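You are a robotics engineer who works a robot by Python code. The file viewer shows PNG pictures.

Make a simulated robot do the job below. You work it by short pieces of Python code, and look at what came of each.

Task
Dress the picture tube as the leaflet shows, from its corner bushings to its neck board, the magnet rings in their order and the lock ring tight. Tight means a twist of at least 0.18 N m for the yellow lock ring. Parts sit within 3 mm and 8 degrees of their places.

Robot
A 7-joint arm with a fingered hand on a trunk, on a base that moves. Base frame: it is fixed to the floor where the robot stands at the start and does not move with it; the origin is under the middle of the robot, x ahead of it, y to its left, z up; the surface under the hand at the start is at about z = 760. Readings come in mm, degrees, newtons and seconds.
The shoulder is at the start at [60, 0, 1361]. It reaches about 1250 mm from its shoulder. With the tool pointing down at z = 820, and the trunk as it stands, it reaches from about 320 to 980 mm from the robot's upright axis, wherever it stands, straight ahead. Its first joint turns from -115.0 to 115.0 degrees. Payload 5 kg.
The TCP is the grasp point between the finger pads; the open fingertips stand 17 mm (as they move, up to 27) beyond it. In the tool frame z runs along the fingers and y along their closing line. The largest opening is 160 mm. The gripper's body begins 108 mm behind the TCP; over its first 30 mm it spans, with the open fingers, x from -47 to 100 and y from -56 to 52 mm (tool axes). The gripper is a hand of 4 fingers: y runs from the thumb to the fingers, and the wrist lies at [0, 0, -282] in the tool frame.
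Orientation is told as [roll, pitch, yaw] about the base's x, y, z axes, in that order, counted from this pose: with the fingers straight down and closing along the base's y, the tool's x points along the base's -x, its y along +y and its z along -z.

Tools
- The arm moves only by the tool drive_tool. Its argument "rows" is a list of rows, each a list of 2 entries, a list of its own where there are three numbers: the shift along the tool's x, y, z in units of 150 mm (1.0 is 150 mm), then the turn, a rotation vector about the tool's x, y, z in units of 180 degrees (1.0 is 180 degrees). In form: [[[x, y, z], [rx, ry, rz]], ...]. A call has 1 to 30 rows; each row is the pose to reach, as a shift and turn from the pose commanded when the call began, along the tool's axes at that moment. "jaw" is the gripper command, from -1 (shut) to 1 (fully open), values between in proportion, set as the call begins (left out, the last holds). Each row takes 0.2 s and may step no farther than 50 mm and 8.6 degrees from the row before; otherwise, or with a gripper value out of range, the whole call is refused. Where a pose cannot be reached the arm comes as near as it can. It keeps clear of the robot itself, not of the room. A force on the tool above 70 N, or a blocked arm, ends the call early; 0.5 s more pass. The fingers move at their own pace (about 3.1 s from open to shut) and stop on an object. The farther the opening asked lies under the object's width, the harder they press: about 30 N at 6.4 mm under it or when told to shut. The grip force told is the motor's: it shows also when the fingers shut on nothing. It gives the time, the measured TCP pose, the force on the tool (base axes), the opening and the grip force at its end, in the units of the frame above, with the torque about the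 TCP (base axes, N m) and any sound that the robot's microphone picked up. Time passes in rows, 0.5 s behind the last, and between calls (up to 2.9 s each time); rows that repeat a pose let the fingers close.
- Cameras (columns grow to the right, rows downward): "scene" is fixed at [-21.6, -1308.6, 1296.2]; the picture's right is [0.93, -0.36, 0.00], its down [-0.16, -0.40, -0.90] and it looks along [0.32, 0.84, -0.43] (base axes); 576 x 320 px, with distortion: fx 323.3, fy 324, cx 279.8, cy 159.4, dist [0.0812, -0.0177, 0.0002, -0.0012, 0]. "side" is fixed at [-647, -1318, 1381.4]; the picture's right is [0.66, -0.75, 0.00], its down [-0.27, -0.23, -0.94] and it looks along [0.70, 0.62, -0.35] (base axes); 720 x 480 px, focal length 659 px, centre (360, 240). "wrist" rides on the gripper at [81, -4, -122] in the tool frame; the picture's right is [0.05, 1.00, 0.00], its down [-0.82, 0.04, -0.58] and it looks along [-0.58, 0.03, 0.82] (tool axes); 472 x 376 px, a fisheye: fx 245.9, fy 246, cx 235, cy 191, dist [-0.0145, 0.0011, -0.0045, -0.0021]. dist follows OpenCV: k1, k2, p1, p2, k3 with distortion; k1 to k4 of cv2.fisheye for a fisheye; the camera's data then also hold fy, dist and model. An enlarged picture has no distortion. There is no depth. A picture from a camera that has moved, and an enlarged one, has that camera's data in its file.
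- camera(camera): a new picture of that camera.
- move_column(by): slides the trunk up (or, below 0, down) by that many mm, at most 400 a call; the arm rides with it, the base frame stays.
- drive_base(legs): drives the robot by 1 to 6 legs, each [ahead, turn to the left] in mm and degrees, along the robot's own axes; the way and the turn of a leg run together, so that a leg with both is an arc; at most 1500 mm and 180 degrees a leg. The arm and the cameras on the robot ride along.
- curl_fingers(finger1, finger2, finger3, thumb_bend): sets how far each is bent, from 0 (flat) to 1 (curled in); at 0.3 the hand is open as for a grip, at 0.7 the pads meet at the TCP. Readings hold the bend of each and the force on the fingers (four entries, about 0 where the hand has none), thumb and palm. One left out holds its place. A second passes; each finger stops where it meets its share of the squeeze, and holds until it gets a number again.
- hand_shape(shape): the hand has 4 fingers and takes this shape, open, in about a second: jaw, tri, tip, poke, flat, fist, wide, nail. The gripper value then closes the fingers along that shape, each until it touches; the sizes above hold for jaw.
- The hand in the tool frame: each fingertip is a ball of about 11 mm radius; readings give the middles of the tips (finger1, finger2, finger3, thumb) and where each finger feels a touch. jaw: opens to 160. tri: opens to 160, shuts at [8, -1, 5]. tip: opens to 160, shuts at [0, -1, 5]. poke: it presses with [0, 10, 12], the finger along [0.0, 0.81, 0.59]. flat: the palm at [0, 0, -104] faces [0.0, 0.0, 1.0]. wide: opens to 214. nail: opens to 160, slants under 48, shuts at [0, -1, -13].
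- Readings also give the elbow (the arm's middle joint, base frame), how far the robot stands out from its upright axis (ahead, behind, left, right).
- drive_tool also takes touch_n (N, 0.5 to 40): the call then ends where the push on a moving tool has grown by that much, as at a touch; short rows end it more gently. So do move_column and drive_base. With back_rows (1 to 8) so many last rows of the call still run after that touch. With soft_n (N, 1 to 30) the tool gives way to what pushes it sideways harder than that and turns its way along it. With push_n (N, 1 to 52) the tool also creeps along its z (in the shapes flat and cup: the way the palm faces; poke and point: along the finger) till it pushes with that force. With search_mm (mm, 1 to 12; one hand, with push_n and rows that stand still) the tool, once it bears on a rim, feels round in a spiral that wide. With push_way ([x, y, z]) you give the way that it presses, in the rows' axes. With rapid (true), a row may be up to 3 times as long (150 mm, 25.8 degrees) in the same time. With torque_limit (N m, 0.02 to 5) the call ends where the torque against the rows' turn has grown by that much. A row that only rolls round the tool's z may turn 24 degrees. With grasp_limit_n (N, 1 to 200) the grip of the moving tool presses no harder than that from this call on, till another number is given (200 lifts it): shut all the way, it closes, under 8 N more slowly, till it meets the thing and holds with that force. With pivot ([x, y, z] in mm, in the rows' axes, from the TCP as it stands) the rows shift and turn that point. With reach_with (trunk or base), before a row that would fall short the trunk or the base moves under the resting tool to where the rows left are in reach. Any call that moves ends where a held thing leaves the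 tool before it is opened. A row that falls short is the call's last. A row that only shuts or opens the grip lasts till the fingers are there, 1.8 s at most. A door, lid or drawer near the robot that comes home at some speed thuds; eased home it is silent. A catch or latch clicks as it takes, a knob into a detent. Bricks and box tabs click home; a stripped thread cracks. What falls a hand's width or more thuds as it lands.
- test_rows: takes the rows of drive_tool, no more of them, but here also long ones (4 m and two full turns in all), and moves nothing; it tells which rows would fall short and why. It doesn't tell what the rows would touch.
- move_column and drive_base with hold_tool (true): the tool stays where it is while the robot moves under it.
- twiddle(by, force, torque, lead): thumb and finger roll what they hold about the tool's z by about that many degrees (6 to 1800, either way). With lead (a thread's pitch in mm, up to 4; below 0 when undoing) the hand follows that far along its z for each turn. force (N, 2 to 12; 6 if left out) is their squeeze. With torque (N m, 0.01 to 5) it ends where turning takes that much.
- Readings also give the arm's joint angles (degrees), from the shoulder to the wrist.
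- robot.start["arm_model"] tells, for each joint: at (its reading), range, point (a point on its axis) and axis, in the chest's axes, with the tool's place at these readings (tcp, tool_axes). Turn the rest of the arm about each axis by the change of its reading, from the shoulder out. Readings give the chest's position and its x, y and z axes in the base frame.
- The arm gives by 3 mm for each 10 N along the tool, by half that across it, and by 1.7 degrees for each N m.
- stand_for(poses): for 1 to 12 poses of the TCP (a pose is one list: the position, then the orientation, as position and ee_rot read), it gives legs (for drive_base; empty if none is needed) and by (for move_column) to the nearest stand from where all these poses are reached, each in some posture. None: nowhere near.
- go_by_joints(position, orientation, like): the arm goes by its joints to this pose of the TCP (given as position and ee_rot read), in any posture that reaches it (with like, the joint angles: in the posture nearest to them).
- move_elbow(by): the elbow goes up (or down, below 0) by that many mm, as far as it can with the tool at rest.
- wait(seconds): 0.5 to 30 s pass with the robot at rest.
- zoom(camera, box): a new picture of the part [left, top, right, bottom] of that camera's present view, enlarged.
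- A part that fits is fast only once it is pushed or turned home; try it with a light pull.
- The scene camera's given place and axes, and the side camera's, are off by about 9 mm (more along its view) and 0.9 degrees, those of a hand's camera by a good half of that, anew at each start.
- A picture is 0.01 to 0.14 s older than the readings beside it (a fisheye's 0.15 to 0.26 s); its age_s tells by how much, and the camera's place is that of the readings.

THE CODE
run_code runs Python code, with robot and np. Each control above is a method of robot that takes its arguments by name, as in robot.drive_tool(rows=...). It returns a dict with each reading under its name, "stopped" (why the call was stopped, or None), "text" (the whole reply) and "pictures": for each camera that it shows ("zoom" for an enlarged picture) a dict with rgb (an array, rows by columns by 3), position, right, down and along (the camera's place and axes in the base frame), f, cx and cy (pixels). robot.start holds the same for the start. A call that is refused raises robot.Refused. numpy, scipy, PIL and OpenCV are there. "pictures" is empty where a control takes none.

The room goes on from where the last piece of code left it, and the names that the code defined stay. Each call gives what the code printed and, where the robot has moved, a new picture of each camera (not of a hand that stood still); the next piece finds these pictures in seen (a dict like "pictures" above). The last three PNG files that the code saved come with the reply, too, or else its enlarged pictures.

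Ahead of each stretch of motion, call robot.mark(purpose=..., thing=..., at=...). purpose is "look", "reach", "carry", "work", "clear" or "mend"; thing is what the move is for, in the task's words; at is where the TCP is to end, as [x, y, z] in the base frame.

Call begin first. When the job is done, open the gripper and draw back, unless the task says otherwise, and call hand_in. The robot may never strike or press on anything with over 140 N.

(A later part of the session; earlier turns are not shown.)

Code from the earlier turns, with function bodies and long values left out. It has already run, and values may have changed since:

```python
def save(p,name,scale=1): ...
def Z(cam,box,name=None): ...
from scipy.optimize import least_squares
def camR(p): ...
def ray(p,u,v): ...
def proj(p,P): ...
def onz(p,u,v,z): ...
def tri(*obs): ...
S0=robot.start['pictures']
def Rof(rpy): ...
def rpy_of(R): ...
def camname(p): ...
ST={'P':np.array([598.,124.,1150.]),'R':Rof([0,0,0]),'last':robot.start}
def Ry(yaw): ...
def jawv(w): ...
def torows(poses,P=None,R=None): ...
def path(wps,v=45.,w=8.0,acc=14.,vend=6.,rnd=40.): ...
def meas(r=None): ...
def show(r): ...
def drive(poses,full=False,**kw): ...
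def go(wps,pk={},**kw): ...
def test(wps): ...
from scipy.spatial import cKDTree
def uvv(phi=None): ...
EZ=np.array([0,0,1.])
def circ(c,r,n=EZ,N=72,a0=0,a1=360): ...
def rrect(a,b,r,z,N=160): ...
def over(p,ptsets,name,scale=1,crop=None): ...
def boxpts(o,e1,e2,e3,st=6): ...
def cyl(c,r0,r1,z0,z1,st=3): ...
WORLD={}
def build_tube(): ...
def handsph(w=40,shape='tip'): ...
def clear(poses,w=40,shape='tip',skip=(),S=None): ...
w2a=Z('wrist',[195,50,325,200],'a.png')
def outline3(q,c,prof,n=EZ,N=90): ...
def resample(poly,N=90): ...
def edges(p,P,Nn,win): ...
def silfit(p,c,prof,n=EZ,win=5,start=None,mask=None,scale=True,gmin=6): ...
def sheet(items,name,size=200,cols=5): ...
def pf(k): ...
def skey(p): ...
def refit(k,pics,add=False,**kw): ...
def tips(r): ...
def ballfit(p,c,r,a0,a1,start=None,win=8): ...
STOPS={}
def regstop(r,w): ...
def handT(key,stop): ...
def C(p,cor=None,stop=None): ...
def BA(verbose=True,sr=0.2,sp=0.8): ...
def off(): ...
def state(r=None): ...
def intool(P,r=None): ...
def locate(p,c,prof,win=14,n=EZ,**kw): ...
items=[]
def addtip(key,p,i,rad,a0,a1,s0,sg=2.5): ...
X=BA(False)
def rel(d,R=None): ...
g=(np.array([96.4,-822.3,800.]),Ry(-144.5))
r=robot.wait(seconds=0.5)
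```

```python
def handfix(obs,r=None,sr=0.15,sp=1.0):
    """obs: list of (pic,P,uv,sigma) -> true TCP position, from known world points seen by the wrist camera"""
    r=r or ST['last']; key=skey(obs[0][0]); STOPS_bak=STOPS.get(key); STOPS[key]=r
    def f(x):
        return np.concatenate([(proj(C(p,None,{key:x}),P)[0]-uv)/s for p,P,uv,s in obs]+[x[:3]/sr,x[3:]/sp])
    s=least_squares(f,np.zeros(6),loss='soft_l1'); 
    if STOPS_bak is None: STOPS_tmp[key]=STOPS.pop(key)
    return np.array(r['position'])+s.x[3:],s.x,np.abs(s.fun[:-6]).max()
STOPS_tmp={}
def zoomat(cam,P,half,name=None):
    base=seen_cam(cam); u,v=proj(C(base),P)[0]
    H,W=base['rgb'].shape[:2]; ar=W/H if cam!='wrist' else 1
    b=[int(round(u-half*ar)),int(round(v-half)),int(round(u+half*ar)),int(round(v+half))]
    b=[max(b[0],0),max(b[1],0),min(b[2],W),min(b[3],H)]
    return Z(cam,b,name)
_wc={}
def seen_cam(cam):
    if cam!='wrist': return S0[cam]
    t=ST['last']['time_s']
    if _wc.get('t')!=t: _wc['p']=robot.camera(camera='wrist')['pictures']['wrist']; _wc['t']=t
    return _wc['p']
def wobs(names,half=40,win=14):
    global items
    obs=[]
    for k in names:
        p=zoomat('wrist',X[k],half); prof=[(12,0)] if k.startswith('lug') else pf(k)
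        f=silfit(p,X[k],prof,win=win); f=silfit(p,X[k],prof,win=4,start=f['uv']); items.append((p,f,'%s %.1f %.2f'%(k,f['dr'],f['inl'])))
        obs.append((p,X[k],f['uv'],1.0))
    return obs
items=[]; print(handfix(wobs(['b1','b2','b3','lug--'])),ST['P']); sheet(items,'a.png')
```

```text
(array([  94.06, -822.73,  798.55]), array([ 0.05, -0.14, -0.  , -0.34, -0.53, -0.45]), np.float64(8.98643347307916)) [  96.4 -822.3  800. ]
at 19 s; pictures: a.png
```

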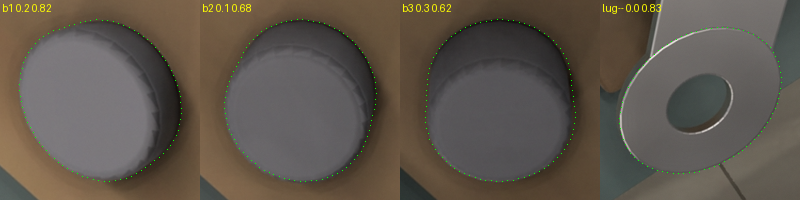

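```python
def Cx(p,x,r=None):
    key=skey(p); had=key in STOPS
    if not had: STOPS[key]=r or ST['last']
    q=C(p,None,{key:x})
    if not had: del STOPS[key]
    return q
obs=wobs(['b1','b2','lug--']); Pt,xh,res=handfix(obs); print(Pt,res)
o=wobs(['b3'])[0]; b=onz(Cx(o[0],xh),*o[2],X['b3'][2]); print('b3 now',b)
d=b-Pt; d[2]=0; print('shift',d)
P=ST['P']+d
r=go([(P+[0,0,-12],ST['R']),(P+[0,0,-32],ST['R'])],pk=dict(v=7,acc=5,vend=3,rnd=4),touch_n=3); state()
w=Z('wrist',[190,150,290,250],'a.png'); s=Z('side',[400,358,478,410],'b.png')
```

```text
[  93.98 -822.66  798.76] 0.343368102578836
b3 now [  95.2  -821.68  783.17]
shift [1.21 0.98 0.  ]
time_s: 20.8
position: [97.0, -819.5, 770.2]
ee_rot: [-0.1, -0.1, -144.6]
ft_force: [-0.6, -0.7, 0.1]
torque: [-0.02, -0.05, 0.02]
grip_width: 26.3
grip_force: 9.7
shape: nail
bend: [0.07, 0.72, 0.07, 0.54]
finger forces: [0.1, 0.2, 0.1, 0.0, 0.0, 0.0]
fingertips: [[30.4, 118.5, -10.7], [-0.2, 18.5, -15.8], [-29.9, 119.5, -9.8], [-0.5, -24.8, -15.0]]
joint angles: [76.6, 83.4, -21.4, 60.0, 32.7, 42.0, -50.2]
elbow: [158.6, -491.1, 1368.4]
joints allow a turn about the tool's z of: [230.0, -160.0]
trunk travel left (down, up): [-708.0, 282.0]
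robot x, y, heading: [0.6, 0.8, -0.1]
stands out: [310.0, 310.0, 350.0, 953.0]
chest position: [-0.5, 0.2, 1352.6]
chest axes: [[1.0, 0.0, 0.0], [0.0, 1.0, 0.0003], [0.0, -0.0003, 1.0]]
stopped in row 6: the force on the tool changed by as much as was asked; the commanded pose now lies on the row's line, as far along as the tool got
bend [0.07, 0.72, 0.07, 0.54] ff [0.1, 0.2, 0.1, 0.0, 0.0, 0.0] tips [[30.4, 118.5, -10.7], [-0.2, 18.5, -15.8], [-29.9, 119.5, -9.8], [-0.5, -24.8, -15.0]] cmd [  97.  -819.5  770.2] [  -0.1   -0.1 -144.6]
at 21 s; pictures: scene, wrist, side, a.png, b.png
```

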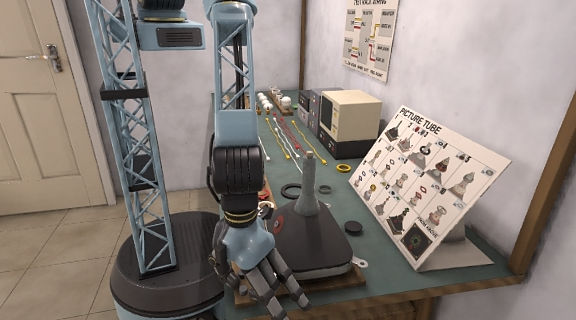

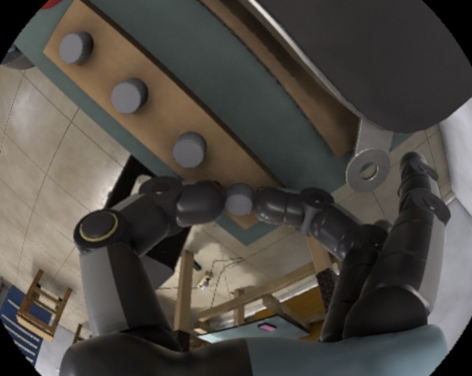

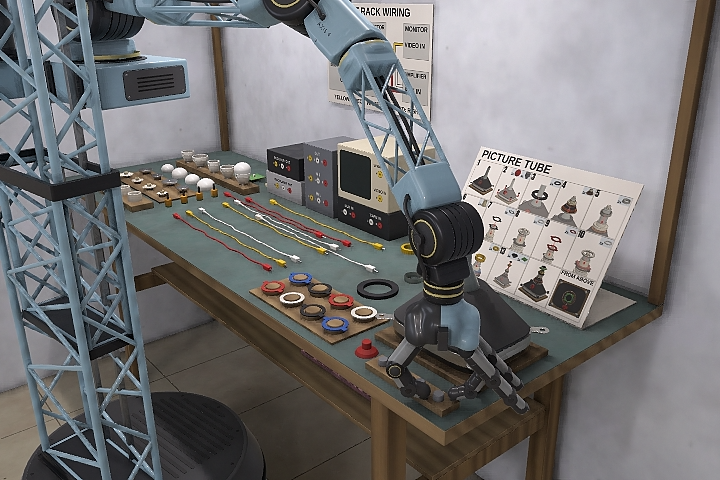

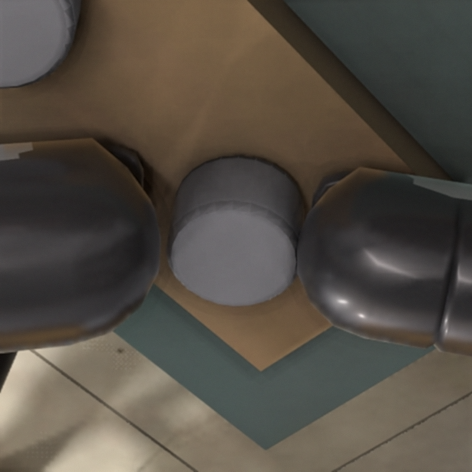

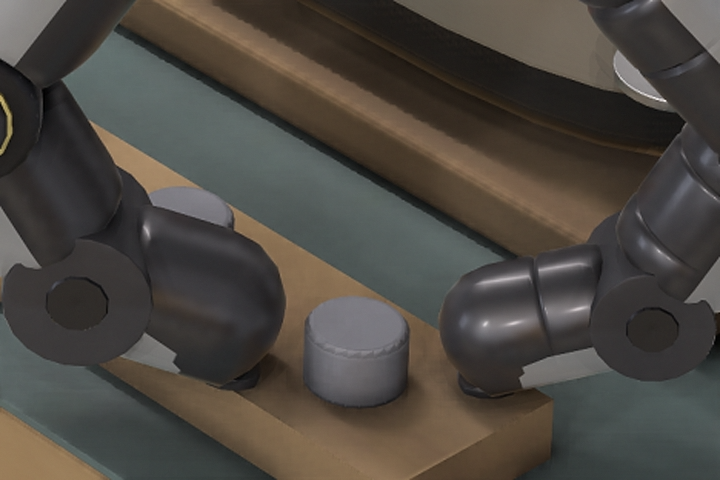

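```python
g=rel([-1.9,-1.4,0])
r=drive([g]*4,jaw=-1,grasp_limit_n=6,push_n=3,full=True); state()
w=Z('wrist',[190,150,290,250],'a.png'); s=Z('side',[400,358,478,410],'b.png')
```

```text
time_s: 22.5
position: [94.9, -821.5, 769.9]
ee_rot: [-0.1, -0.1, -144.6]
ft_force: [0.4, -0.9, 1.0]
mean force: [-0.01, 0.33, 1.91]
torque: [0.03, -0.01, -0.03]
grip_width: 16.0
grip_force: 6.3
shape: nail
bend: [0.07, 0.72, 0.07, 0.56]
finger forces: [0.0, 3.8, 0.1, 0.1, 3.5, 0.0]
fingertips: [[30.7, 116.7, -7.9], [0.9, 16.1, -12.7], [-29.7, 117.1, -8.2], [0.6, -21.2, -15.4]]
touch: [-, [0.5, 8.2, -11.9], -, [-0.3, -11.9, -9.3]]
joint angles: [76.8, 83.6, -21.4, 59.6, 32.7, 42.2, -50.2]
elbow: [161.4, -493.2, 1367.6]
joints allow a turn about the tool's z of: [230.0, -160.0]
trunk travel left (down, up): [-708.0, 282.0]
robot x, y, heading: [0.6, 0.8, -0.1]
stands out: [310.0, 310.0, 350.0, 953.0]
chest position: [-0.5, 0.2, 1352.6]
chest axes: [[1.0, 0.0, 0.0], [0.0, 1.0, 0.0003], [0.0, -0.0003, 1.0]]
bend [0.07, 0.72, 0.07, 0.56] ff [0.0, 3.8, 0.1, 0.1, 3.5, 0.0] tips [[30.7, 116.7, -7.9], [0.9, 16.1, -12.7], [-29.7, 117.1, -8.2], [0.6, -21.2, -15.4]] cmd [  94.9 -821.5  769.9] [  -0.1   -0.1 -144.6]
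at 22 s; pictures: scene, wrist, side, a.png, b.png
```

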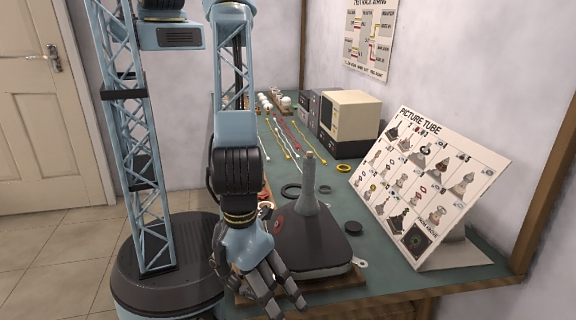

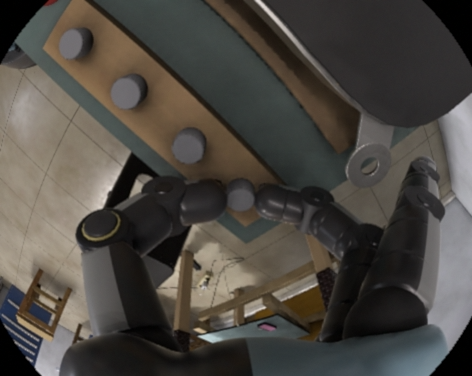

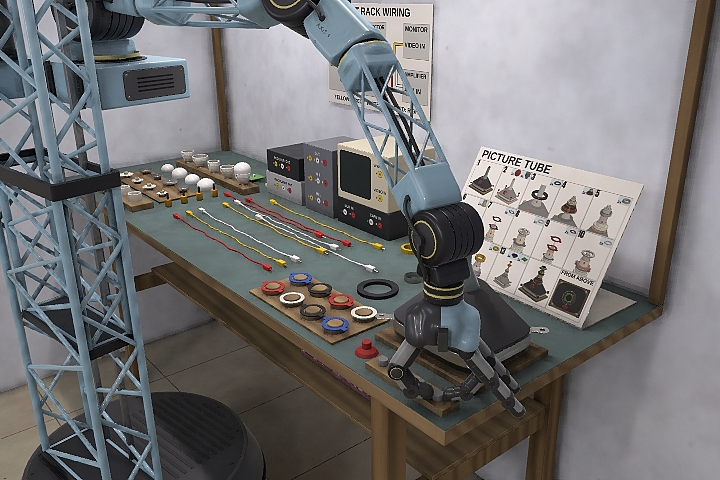

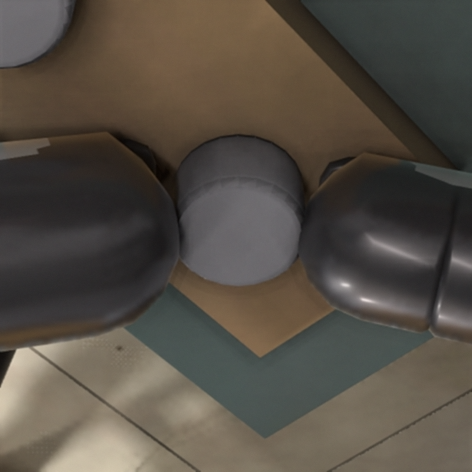

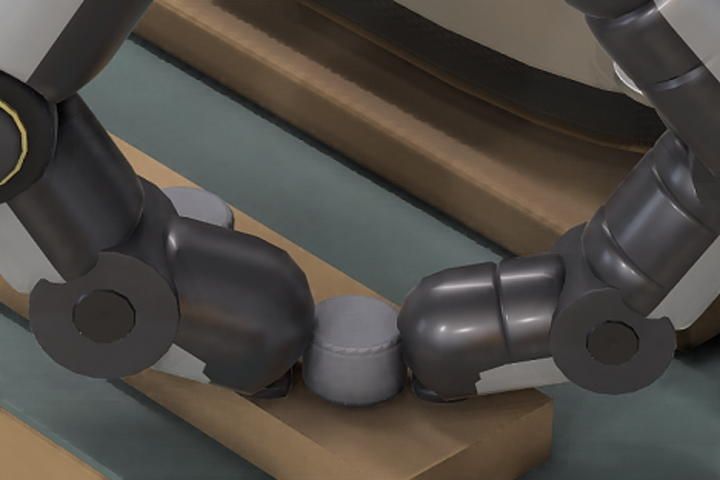

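```python
robot.mark(purpose='carry',thing='corner bushing',at=[163,-841,808])
r=go([rel([0,0,20])],pk=dict(v=8,acc=3,vend=4)); state()
w=Z('wrist',[190,150,290,250],'a.png'); s=Z('side',[400,350,478,402],'b.png'); c=Z('scene',[215,255,285,305],'c.png')
```

```text
t 23.9 pos [96.6, -821.9, 788.5] rot [0.0, -0.1, -144.6] F [-0.2, 0.0, -0.7] T [-0.03, 0.01, 0.01] w 13.9 g 6.3 | stopped: None
bend [0.26, 0.72, 0.26, 0.57] ff [0.0, 4.3, 0.0, 0.1, 4.1, 0.0] tips [[30.0, 96.2, 3.9], [0.9, 16.1, -12.7], [-30.1, 95.6, 4.5], [0.1, -20.0, -14.0]] cmd [  94.9 -821.5  789.9] [  -0.1   -0.1 -144.6]
at 24 s; pictures: scene, wrist, side, a.png, b.png, c.png
```

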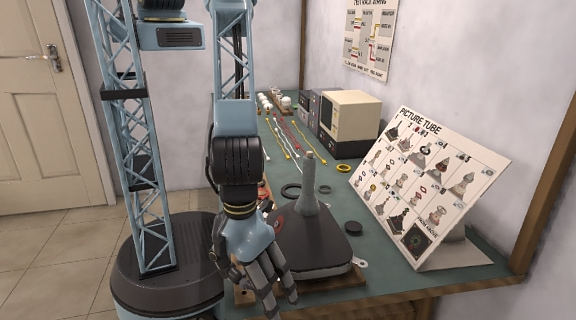

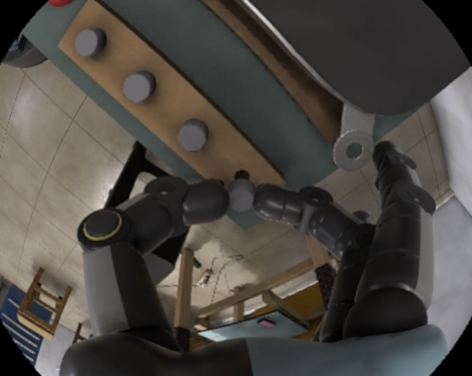

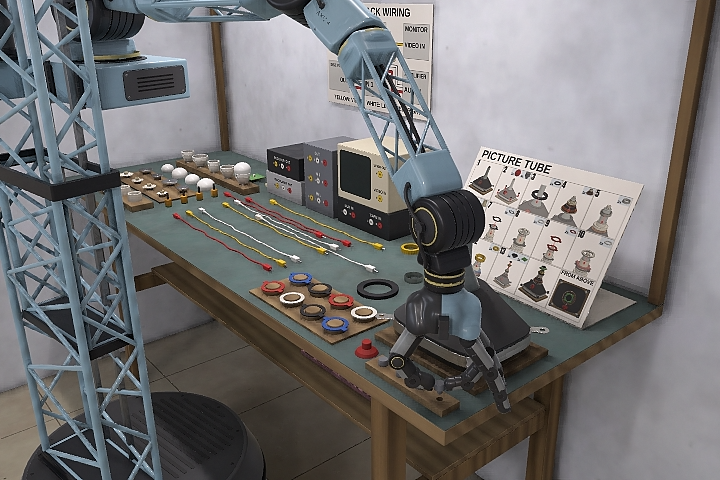

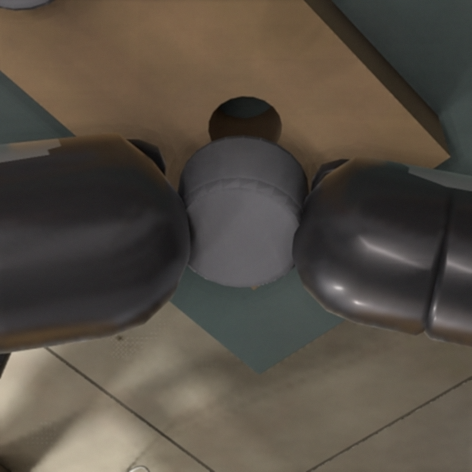

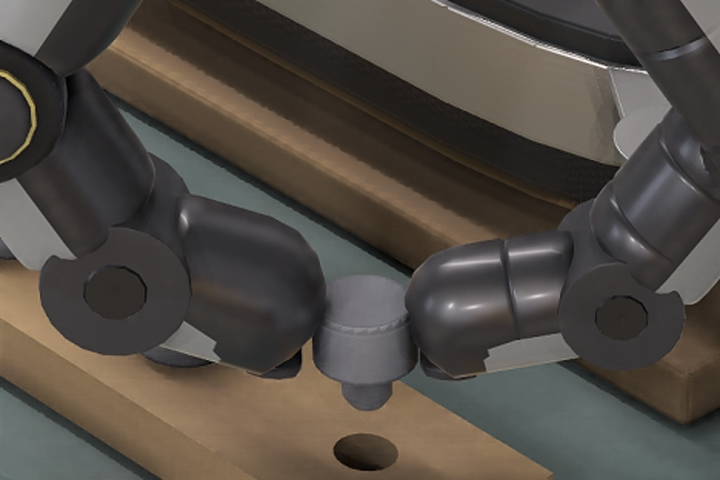

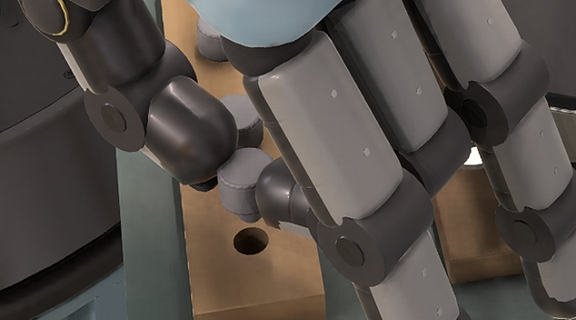

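```python
T=tips(ST['last']); s2=Z('side',[400,340,540,430])
over(s2,[circ(t,11,n=C(s2)['position']-t) for t in T],'a.png')
BH=[(7.5,0),(9,-1.5),(9,-10)]
P,R=meas(); c0=P+R@[0,0,-12.5]
fs=silfit(s,c0,BH,win=10,mask=lambda a:(np.abs(np.abs(a)-90)<70)); fw=silfit(w,c0,BH,win=14,mask=lambda a:(np.abs(np.abs(a)-90)<70))
sheet([(s,fs,'s'),(w,fw,'w')],'b.png',400)
Pb,res=tri((C(s),*fs['uv']),(C(w),*fw['uv'])); print(Pb,res,intool(Pb))
print(handfix(wobs(['b1','b2','lug--'])))
```

```text
[  95.95 -821.77  802.28] [0.4, 0.4] [ -0.48  -0.49 -13.78]
(array([  96.46, -821.52,  786.25]), array([-0.05,  0.  ,  0.  , -0.14,  0.38, -2.25]), np.float64(1.1200873402611364))
at 24 s; pictures: a.png, b.png
```

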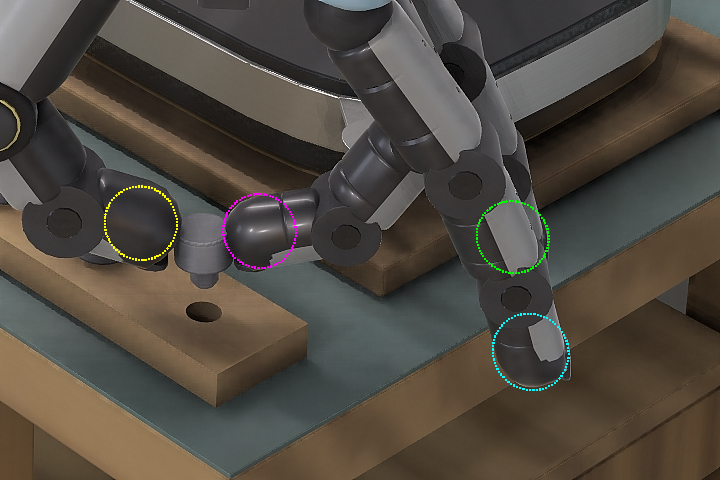

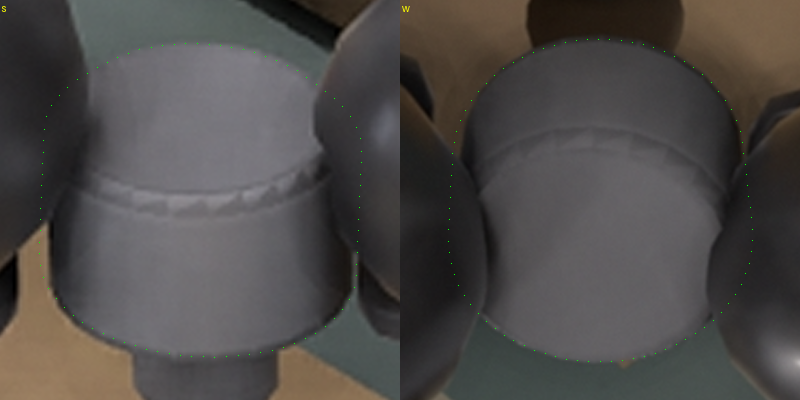

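```python
Rh=ST['R']; lug=X['lug--'].copy()
tg=lug-Rh@[-0.5,-0.5,0]; tg[2]=823
P=ST['P']
r=go([(np.array([P[0]+2,P[1],830]),Rh),(tg+[0,0,8],Rh),(tg,Rh)],pk=dict(v=22,acc=7,vend=2,rnd=10)); state()
def bush_check(lugk,cams=('side',),zt=-13):
    global items
    items=[]; P,R=meas(); c0=P+R@[0,0,zt]; m=lambda a:(np.abs(np.abs(a)-90)<65)
    w=zoomat('wrist',c0+[0,0,-8],42,'a.png'); out=[]
    fw=silfit(w,c0,BH,win=16,mask=m); fw=silfit(w,c0,BH,win=4,mask=m,start=fw['uv']); items.append((w,fw,'w'))
    pics=[zoomat(cm,c0+[0,0,-12],22 if cm=='side' else 22,'b.png' if cm=='side' else 'c.png') for cm in('side','scene')]
    return w,fw,pics
w,fw,pics=bush_check('lug--')
```

```text
t 26.0 pos [164.2, -842.5, 820.1] rot [-0.1, -0.1, -144.6] F [-0.6, 0.4, 0.2] T [-0.03, -0.01, -0.01] w 13.9 g 5.8 | stopped: None
bend [0.26, 0.72, 0.26, 0.57] ff [0.0, 4.2, 0.0, 0.0, 4.0, 0.0] tips [[29.7, 95.3, 4.7], [0.9, 16.1, -12.7], [-29.5, 96.4, 5.3], [0.1, -20.0, -14.0]] cmd [ 163.63 -841.39  823.  ] [  -0.1   -0.1 -144.6]
at 26 s; pictures: scene, wrist, side, a.png, b.png, c.png
```

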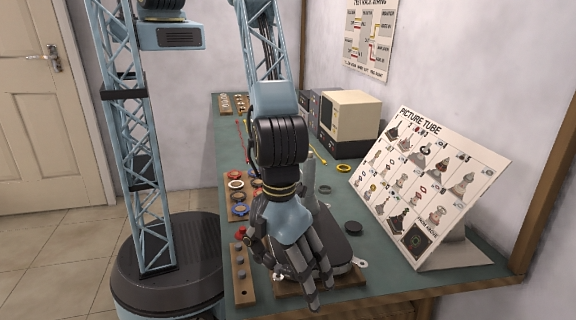

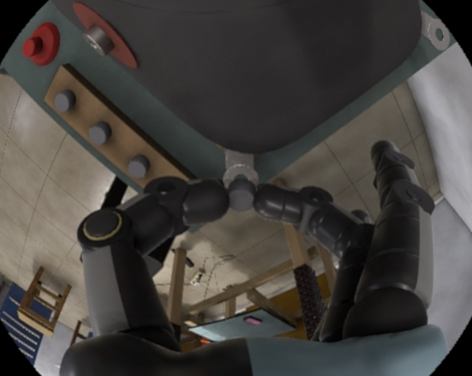

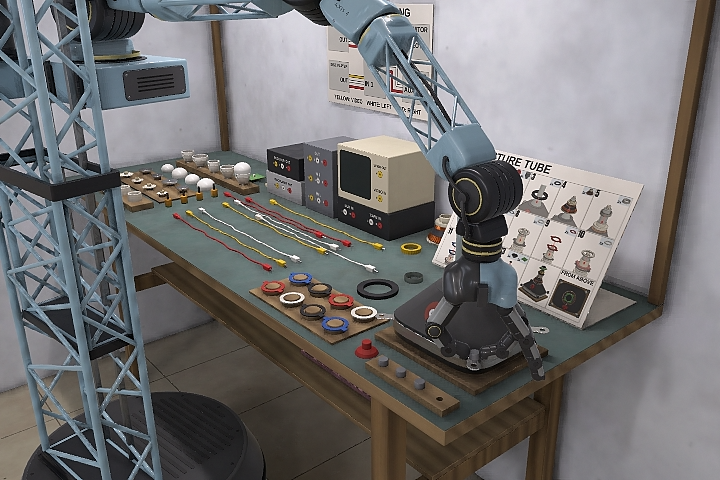

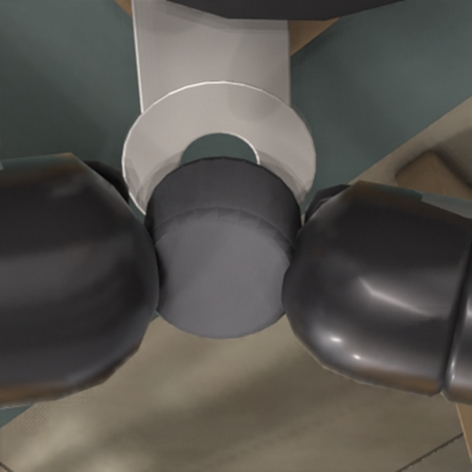

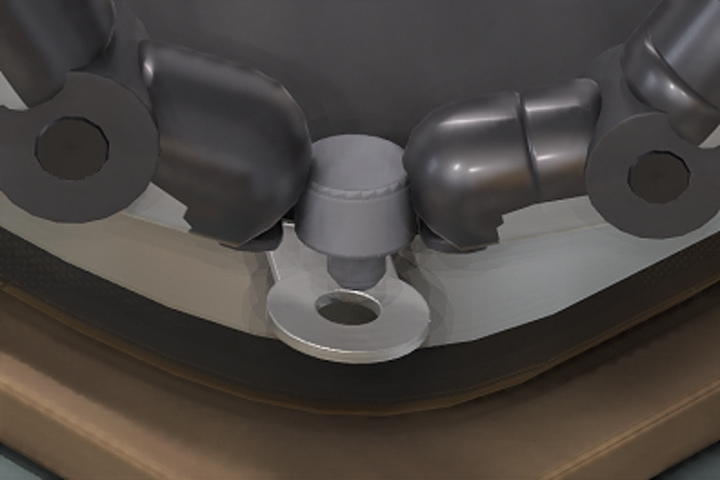

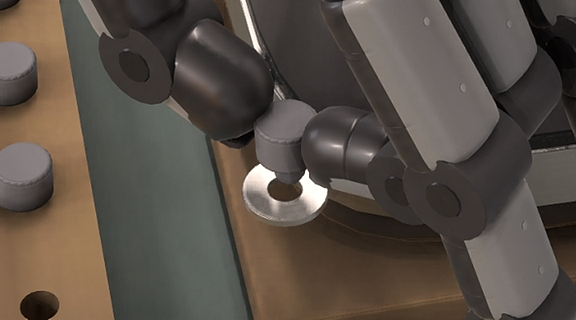

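```python
def angmask(*rs): return lambda a:np.any([((a-a0)%360)<((a1-a0)%360) for a0,a1 in rs],axis=0)
def lugfix(w,lugk,extra=()):
    f=silfit(w,X[lugk],[(12,0)],win=18,mask=angmask((170,370))); f=silfit(w,X[lugk],[(12,0)],win=4,mask=angmask((170,370)),start=f['uv'],scale=False); items.append((w,f,'lug'))
    return handfix([(w,X[lugk],f['uv'],0.7)]+wobs(extra,half=30))
Pt,xh,res=lugfix(w,'lug--',['b0','b1']); print(Pt,xh,res)
P,R=meas(); c0=P+R@[0,0,-13]; m=angmask((25,155),(205,335))
fs=silfit(pics[0],c0,BH,win=14,mask=m); fs=silfit(pics[0],c0,BH,win=4,mask=m,start=fs['uv']); items.append((pics[0],fs,'s'))
fc=silfit(pics[1],c0,BH,win=8,mask=angmask((60,200),(250,330))); items.append((pics[1],fc,'c'))
Pb,res=tri((C(pics[0]),*fs['uv']),(Cx(w,xh),*fw['uv'])); print(Pb,res,Pb-X['lug--'], R.T@(Pb-Pt))
Pb2,res=tri((C(pics[0]),*fs['uv']),(C(pics[1]),*fc['uv'])); print(Pb2,res)
print('bottom',tri((C(pics[0]),357,226),(C(pics[1]),281,157)), proj(C(pics[0]),X['lug--']),proj(C(pics[1]),X['lug--']))
sheet(items,'a.png',250)
```

```text
[ 163.8  -842.47  821.17] [ 0.03  0.02  0.03 -0.4   0.03  1.07] 0.37545384590032427
[ 163.42 -841.31  834.52] [0.3, 0.3] [ 0.49 -0.04 23.32] [  0.34  -1.19 -13.35]
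[ 164.08 -841.12  834.33] [0.2, 0.2]
bottom (array([ 160.98, -843.89,  825.36]), [0.6, 0.6]) [[345.74 301.41]] [[283.68 185.39]]
at 26 s; pictures: a.png
```

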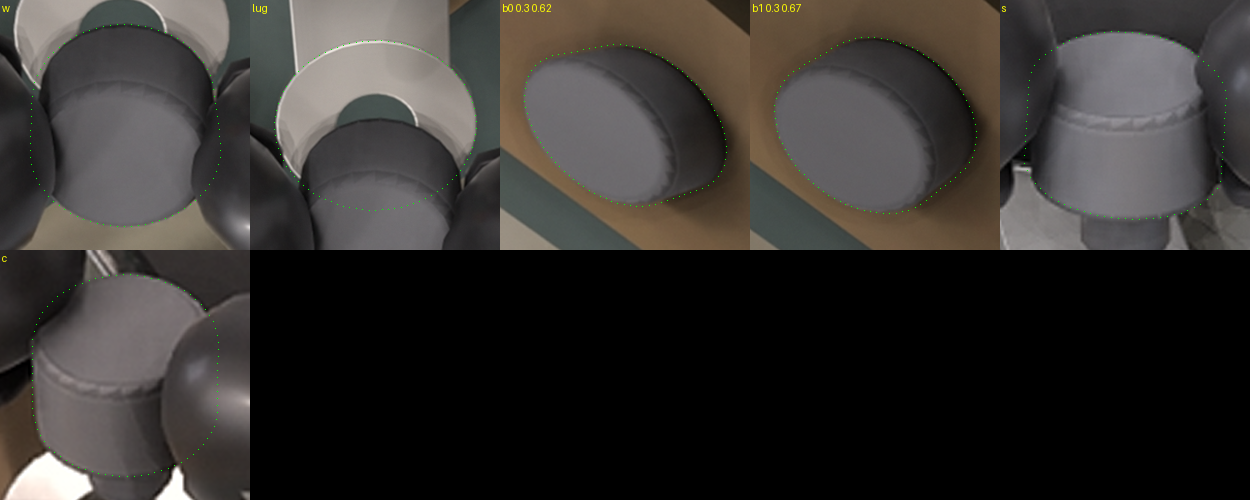

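```python
r=go([rel([-0.5,0,-16])],pk=dict(v=3,acc=2,vend=2),touch_n=4); state()
w,fw,pics=bush_check('lug--')
```

```text
time_s: 27.8
position: [163.5, -841.7, 813.2]
ee_rot: [-0.1, -0.1, -144.6]
ft_force: [0.8, 0.3, -0.2]
torque: [0.02, -0.04, 0.0]
grip_width: 13.7
grip_force: 5.8
shape: nail
bend: [0.26, 0.72, 0.26, 0.57]
finger forces: [0.0, 4.1, 0.0, 0.1, 3.9, 0.1]
fingertips: [[29.7, 95.3, 4.7], [0.2, 15.9, -12.5], [-29.5, 96.4, 5.3], [0.1, -20.1, -15.1]]
touch: [-, [0.1, 8.0, -11.1], -, [-0.4, -9.0, -12.0]]
joint angles: [72.7, 81.8, -22.1, 56.6, 30.8, 46.7, -43.7]
elbow: [189.7, -480.6, 1384.5]
joints allow a turn about the tool's z of: [230.0, -160.0]
trunk travel left (down, up): [-708.0, 282.0]
robot x, y, heading: [0.6, 0.8, -0.1]
stands out: [310.0, 310.0, 350.0, 954.0]
chest position: [-0.4, 0.2, 1352.6]
chest axes: [[1.0, 0.0, 0.0], [0.0, 1.0, 0.0003], [0.0, -0.0003, 1.0]]
stopped in row 7: the force on the tool changed by as much as was asked; the commanded pose now lies on the row's line, as far along as the tool got
bend [0.26, 0.72, 0.26, 0.57] ff [0.0, 4.1, 0.0, 0.1, 3.9, 0.1] tips [[29.7, 95.3, 4.7], [0.2, 15.9, -12.5], [-29.5, 96.4, 5.3], [0.1, -20.1, -15.1]] cmd [ 163.5 -841.7  813.2] [  -0.1   -0.1 -144.6]
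at 28 s; pictures: scene, wrist, side, a.png, b.png, c.png
```

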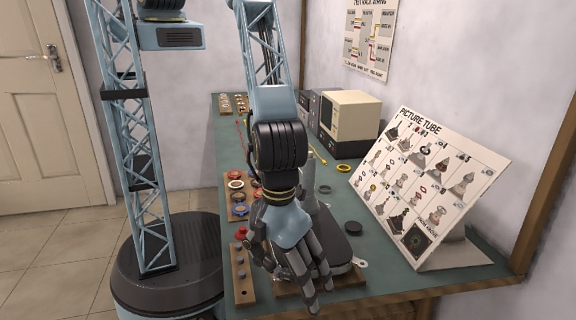

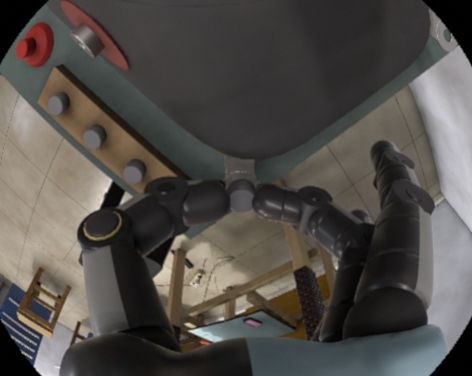

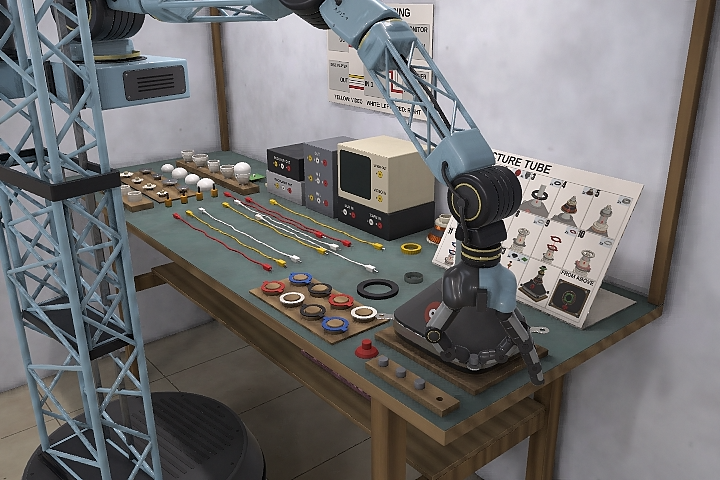

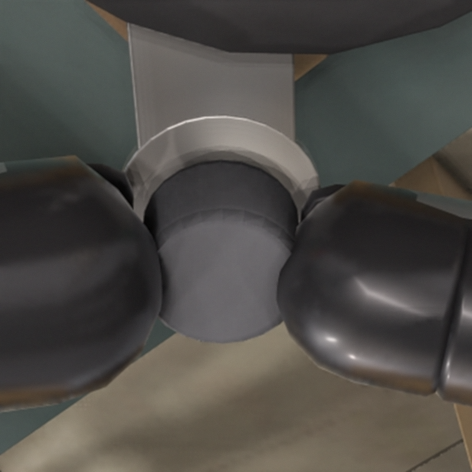

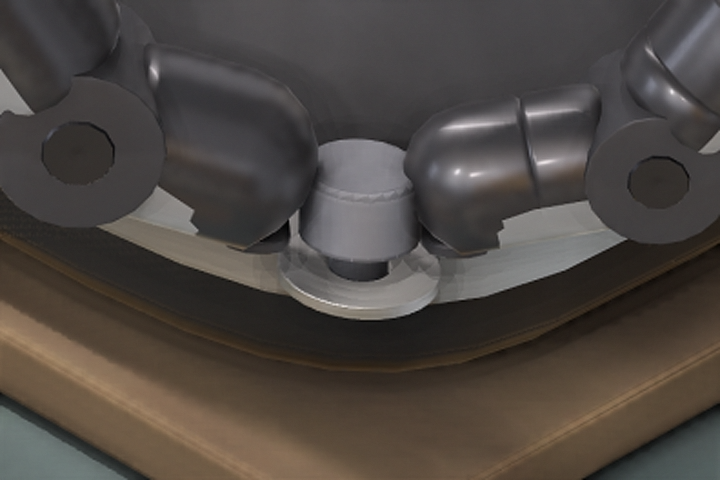

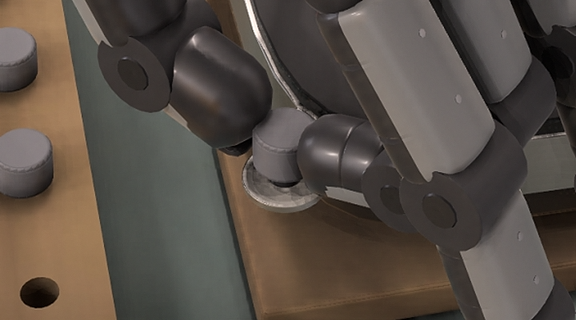

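```python
robot.mark(purpose='work',thing='corner bushing',at=[163,-841,808])
g=rel([0,0,0])
r=drive([g]*6,jaw=-1,grasp_limit_n=12,push_n=10,full=True); state()
w,fw,pics=bush_check('lug--')
```

```text
time_s: 29.5
position: [163.7, -841.0, 807.4]
ee_rot: [0.0, -0.1, -144.6]
ft_force: [-1.4, 0.6, 5.7]
mean force: [-0.24, -0.28, 6.1]
torque: [-0.01, 0.0, 0.02]
grip_width: 13.0
grip_force: 12.3
shape: nail
bend: [0.27, 0.73, 0.27, 0.58]
finger forces: [0.0, 12.4, 0.1, 0.0, 13.3, 0.1]
fingertips: [[29.9, 94.8, 3.6], [0.4, 16.4, -12.6], [-30.0, 94.5, 4.2], [-0.6, -18.0, -16.3]]
touch: [-, [-0.4, 9.5, -11.4], -, [-0.3, -8.7, -13.4]]
joint angles: [72.8, 82.4, -22.0, 56.0, 30.8, 46.5, -43.5]
elbow: [194.7, -483.8, 1377.2]
joints allow a turn about the tool's z of: [230.0, -160.0]
trunk travel left (down, up): [-708.0, 282.0]
robot x, y, heading: [0.6, 0.8, -0.1]
stands out: [310.0, 310.0, 350.0, 953.0]
chest position: [-0.6, 0.6, 1352.6]
chest axes: [[1.0, 0.0, 0.0001], [0.0, 1.0, 0.0], [-0.0001, 0.0, 1.0]]
heard: snap
bend [0.27, 0.73, 0.27, 0.58] ff [0.0, 12.4, 0.1, 0.0, 13.3, 0.1] tips [[29.9, 94.8, 3.6], [0.4, 16.4, -12.6], [-30.0, 94.5, 4.2], [-0.6, -18.0, -16.3]] cmd [ 163.7 -841.   807.4] [   0.    -0.1 -144.6]
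at 29 s; pictures: scene, wrist, side, a.png, b.png, c.png
```

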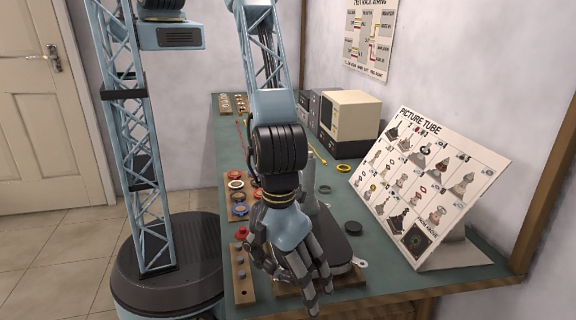

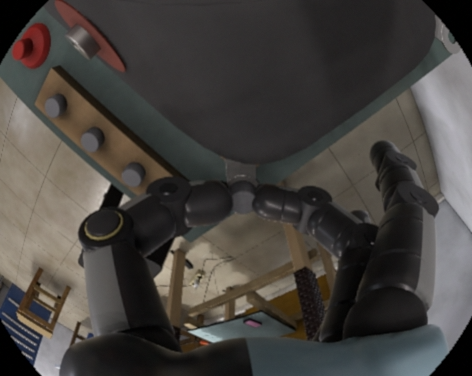

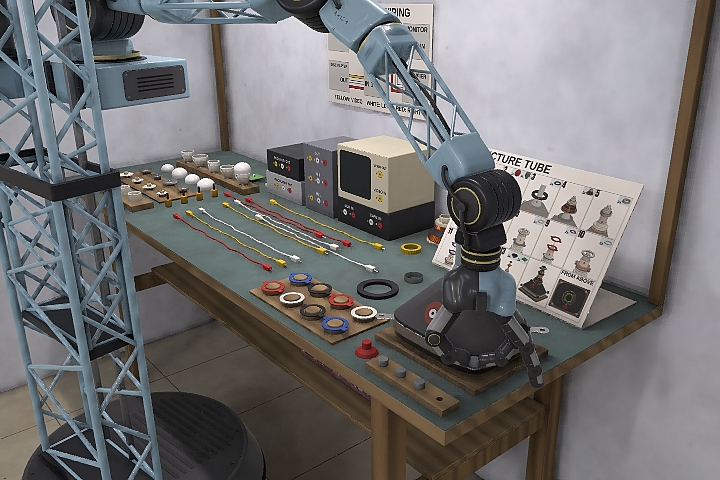

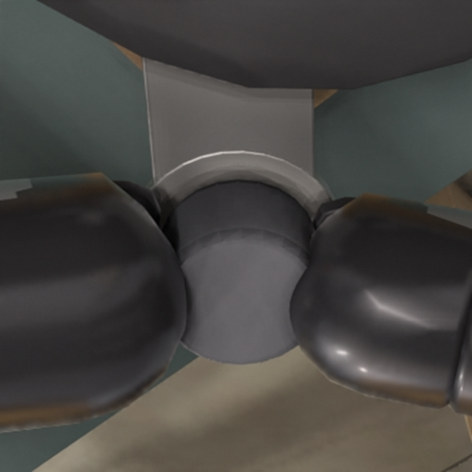

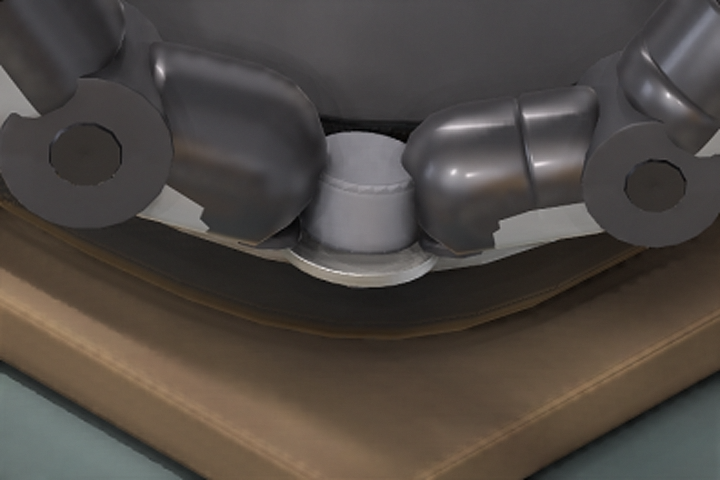

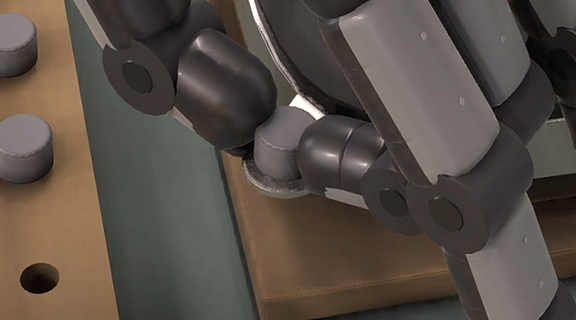

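```python
LUG=['lug--','lug-+','lug+-','lug++']
TC=np.mean([X[k] for k in LUG],0)*[1,1,0]; dv=(X['lug-+']-X['lug--'])+(X['lug++']-X['lug+-']); du=(X['lug+-']-X['lug--'])+(X['lug++']-X['lug-+'])
print(TC,np.degrees(np.arctan2(dv[1],dv[0]))-90,np.degrees(np.arctan2(du[1],du[0])),np.linalg.norm(du)/2,np.linalg.norm(dv)/2,X['necktop'])
PHI=-9.4; U,V=uvv(); TC=np.array([270.8,-745.5,0]); build_tube()
def tuv(P): d=np.array(P)-TC; return np.array([d@U,d@V,P[2]])
print('plate',tuv(X['plate--']),tuv(X['plate-+']),'b',[tuv(X[k]) for k in('b0','b1','b2')],tuv(X['anodecap']),tuv(X['button']),tuv(X['blackcap']))
WORLD['plate']=boxpts(TC-U*100-V*125+EZ*760,U*200,V*250,EZ*14,4)
WORLD['leaflet']=boxpts(X['leafBL'],X['leafBR']-X['leafBL'],X['leafTL']-X['leafBL'],[3,0,-2])
for k in ('b0','b1','b2'): WORLD[k]=cyl(X[k],9,9,773,783)
for k in LUG: WORLD[k]=np.vstack([cyl(X[k],12,12,809,811)]+([cyl(X[k],9,9,811,821)] if k=='lug--' else []))
WORLD['anodecap']=np.vstack([cyl(X['anodecap'],21,16,761,770),cyl(X['anodecap'],9,9,770,783)])
WORLD['blackcap']=cyl(X['blackcap'],23,23,761,776)
def handsph(w=30,shape='nail',idle=(0,1)):
    S=[]
    def cap(a,b,r,n=6):
        for t in np.linspace(0,1,n): S.append([*(np.array(a)*(1-t)+np.array(b)*t),r])
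    def fing(x,pip,dip,tip,sg,rt=11.):
        base=[x,sg*33,-104.]; pip=[x,sg*pip[0],pip[1]]; dip=[x,sg*dip[0],dip[1]]; tip=[x,sg*tip[0],tip[1]]
        cap(base,pip,15); cap(pip,dip,13,4); cap(dip,tip,rt,4)
        for dx in(-5,5): S.append([x+dx,pip[1],pip[2],14]); S.append([x+dx,dip[1],dip[2],11.5])
    h=w/2
    if shape=='nail':
        fing(0,(64+h*.55,-55),(39+h,-20),(11+h,-12.5),1); fing(0,(62+h*.55,-58),(37+h,-22),(13+h,-14.5),-1,12.7)
    else:
        a=(45+h*.4,-50); b=(31+h*.72,-15)
        for x in ((0,) if shape=='tip' else (0,30,-30)): fing(x,a,b,(11+h,6.5),1)
        fing(0,(52+h*.4,-52),(31+h*.72,-17),(13+h,4.5),-1,12.7)
    if shape!='jaw':
        for x in (30,-30):
            if 0 in idle: fing(x,(80,-62),(105,-35),(124,-15),1)
            if 1 in idle: fing(x,(70,-56),(86,-23),(95,4.5),1)
    for x in (-28,0,28):
        for y in (-34,0,32):
            for z in (-126,-150): S.append([x,y,z,22])
    cap([45,0,-135],[80,-4,-128],10,4); S.append([86,-4,-127,20])
    cap([0,0,-175],[0,0,-290],48); S.append([-50,0,-150,20])
    return np.array(S,float)
def clear(poses,w=30,shape='nail',skip=('table',),idle=(0,1),lim=25):
    S=handsph(w,shape,idle); out={}
    for k,pts in WORLD.items():
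        if k in skip: continue
        T=cKDTree(pts); best=(1e9,)
        for i,(p,r) in enumerate(poses):
            d,_=T.query(np.array(p)+S[:,:3]@r.T); d=d-S[:,3]; j=d.argmin()
            if d[j]<best[0]: best=(round(float(d[j]),1),i,S[j,:3].round().tolist())
        if best[0]<lim: out[k]=best
    return out
def plan(wps,start=None,pk={},**kw):
    sv=dict(ST)
    if start: ST['P'],ST['R']=np.array(start[0],float),start[1]
    ps=path(wps,**pk); dense=path(wps,**{**pk,'v':pk.get('v',45)/4,'w':pk.get('w',8)/4}); ST.update(sv); print(len(ps),'rows',clear(dense,**kw)); return ps
over(w2a,[rrect(85,110,40,817),rrect(87,112,42,812),WORLD['plate'][::7]],'a.png',2)
for y in(-222,-230,-238):
    for k in('b2','b1','b0'): print(y,k,clear([(np.r_[X[k][:2],770],Ry(y))],idle=(0,),skip=('table',k)))
```

```text
[ 271.35 -745.22    0.  ] -9.44347010654468 -9.411052579468656 182.5426524920407 224.94434005383144 [ 269.7  -745.97 1027.69]
plate [-100.51 -126.04  777.56] [-98.11 124.45 772.83] b [array([-159.74,   30.39,  783.11]), array([-159.58,  -14.48,  783.18]), array([-159.55,  -59.3 ,  783.12])] [-143.29   94.74  782.83] [-72.41   0.07 853.73] [150.35  59.44 775.66]
-222 b2 {'funnel': (20.3, 0, [5.0, -70.0, -58.0]), 'plate': (21.3, 0, [5.0, -52.0, -22.0]), 'b1': (3.1, 0, [0.0, -36.0, -17.0])}
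-222 b1 {'funnel': (20.4, 0, [5.0, -70.0, -58.0]), 'plate': (21.3, 0, [5.0, -52.0, -22.0]), 'b0': (3.2, 0, [0.0, -36.0, -17.0]), 'b2': (4.4, 0, [0.0, 35.0, -15.0])}
-222 b0 {'funnel': (21.9, 0, [86.0, -4.0, -127.0]), 'plate': (21.4, 0, [5.0, -52.0, -22.0]), 'b1': (4.6, 0, [0.0, 35.0, -15.0]), 'b2': (20.7, 0, [35.0, 105.0, -35.0]), 'lug-+': (16.6, 0, [5.0, -70.0, -58.0]), 'anodecap': (2.2, 0, [-5.0, -52.0, -22.0])}
-230 b2 {'funnel': (13.4, 0, [5.0, -70.0, -58.0]), 'plate': (16.9, 0, [5.0, -52.0, -22.0]), 'b1': (8.0, 0, [0.0, -36.0, -17.0])}
-230 b1 {'funnel': (13.4, 0, [5.0, -70.0, -58.0]), 'plate': (16.9, 0, [5.0, -52.0, -22.0]), 'b0': (8.1, 0, [0.0, -36.0, -17.0]), 'b2': (9.3, 0, [0.0, 35.0, -15.0])}
-230 b0 {'funnel': (14.3, 0, [5.0, -70.0, -58.0]), 'plate': (17.1, 0, [5.0, -52.0, -22.0]), 'b1': (9.5, 0, [0.0, 35.0, -15.0]), 'lug-+': (15.5, 0, [0.0, -70.0, -58.0]), 'anodecap': (7.3, 0, [-5.0, -52.0, -22.0])}
-238 b2 {'funnel': (7.6, 0, [5.0, -70.0, -58.0]), 'plate': (13.4, 0, [5.0, -52.0, -22.0]), 'b1': (12.0, 0, [0.0, -28.0, -14.0])}
-238 b1 {'funnel': (7.6, 0, [5.0, -70.0, -58.0]), 'plate': (13.4, 0, [5.0, -52.0, -22.0]), 'b0': (12.1, 0, [0.0, -28.0, -14.0]), 'b2': (13.9, 0, [0.0, 26.0, -12.0])}
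-238 b0 {'funnel': (7.8, 0, [5.0, -70.0, -58.0]), 'plate': (13.6, 0, [5.0, -52.0, -22.0]), 'b1': (14.0, 0, [0.0, 26.0, -12.0]), 'lug-+': (16.9, 0, [-5.0, -70.0, -58.0]), 'anodecap': (13.7, 0, [-5.0, -52.0, -22.0])}
at 29 s; pictures: a.png
```

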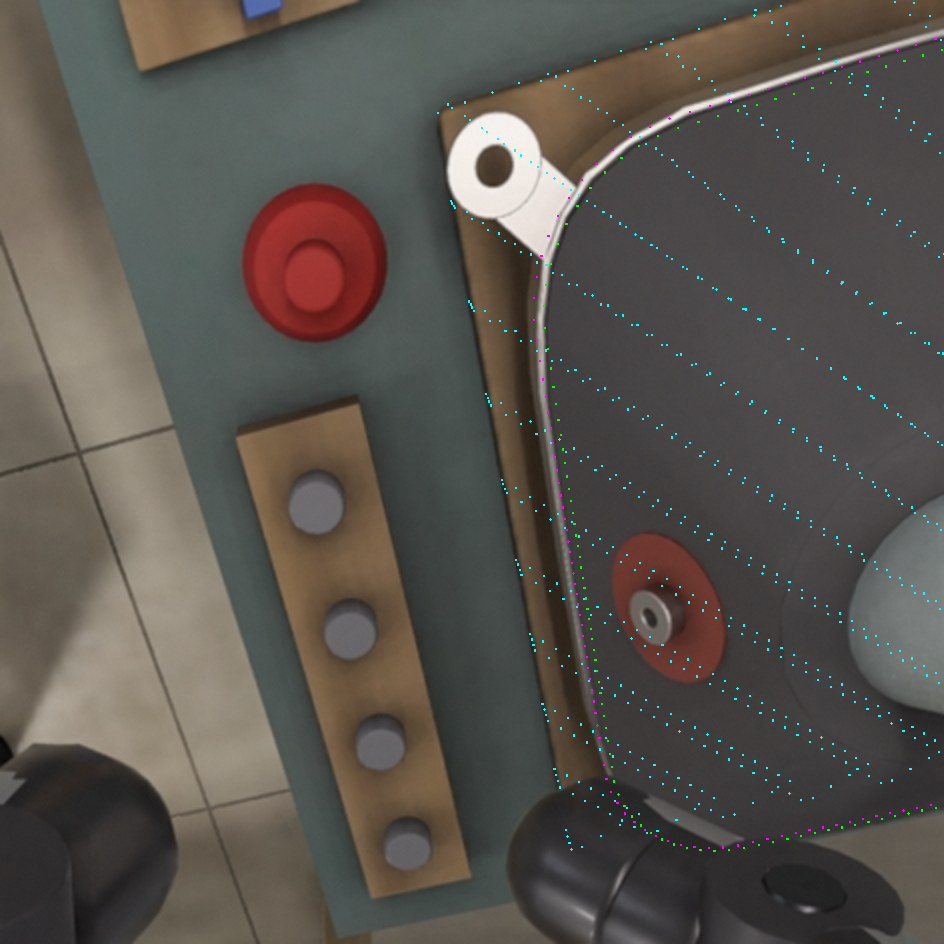

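```python
YB=-232
P=ST['P']; b=X['b2']
wps=[(P+[0,0,40],ST['R']),([112,-800,862],Ry(-205)),(np.r_[b[:2],835],Ry(YB)),(np.r_[b[:2],777],Ry(YB))]
ps=plan(wps,pk=dict(rnd=18,vend=4),skip=('table','lug--','b2'),idle=(0,))
ps_=plan(wps,pk=dict(rnd=18,vend=4),skip=('table','lug--','b2'),idle=(1,))
print(test(wps))
```

```text
16 rows {'funnel': (15.3, 51, [5.0, -70.0, -58.0]), 'neck': (23.1, 0, [86.0, -4.0, -127.0]), 'plate': (20.9, 51, [5.0, -52.0, -22.0]), 'b1': (10.7, 51, [0.0, -28.0, -14.0])}
16 rows {'funnel': (15.3, 51, [5.0, -70.0, -58.0]), 'neck': (23.1, 0, [86.0, -4.0, -127.0]), 'plate': (20.9, 51, [5.0, -52.0, -22.0]), 'b1': (10.7, 51, [0.0, -28.0, -14.0])}
every row is in reach
fingertips at the last pose, as now bent (base frame): [[47.0, -860.0, 771.0], [91.0, -788.0, 788.0], [10.0, -813.0, 770.0], [117.0, -767.0, 791.0]]
at 29 s; pictures: scene, wrist, side
```

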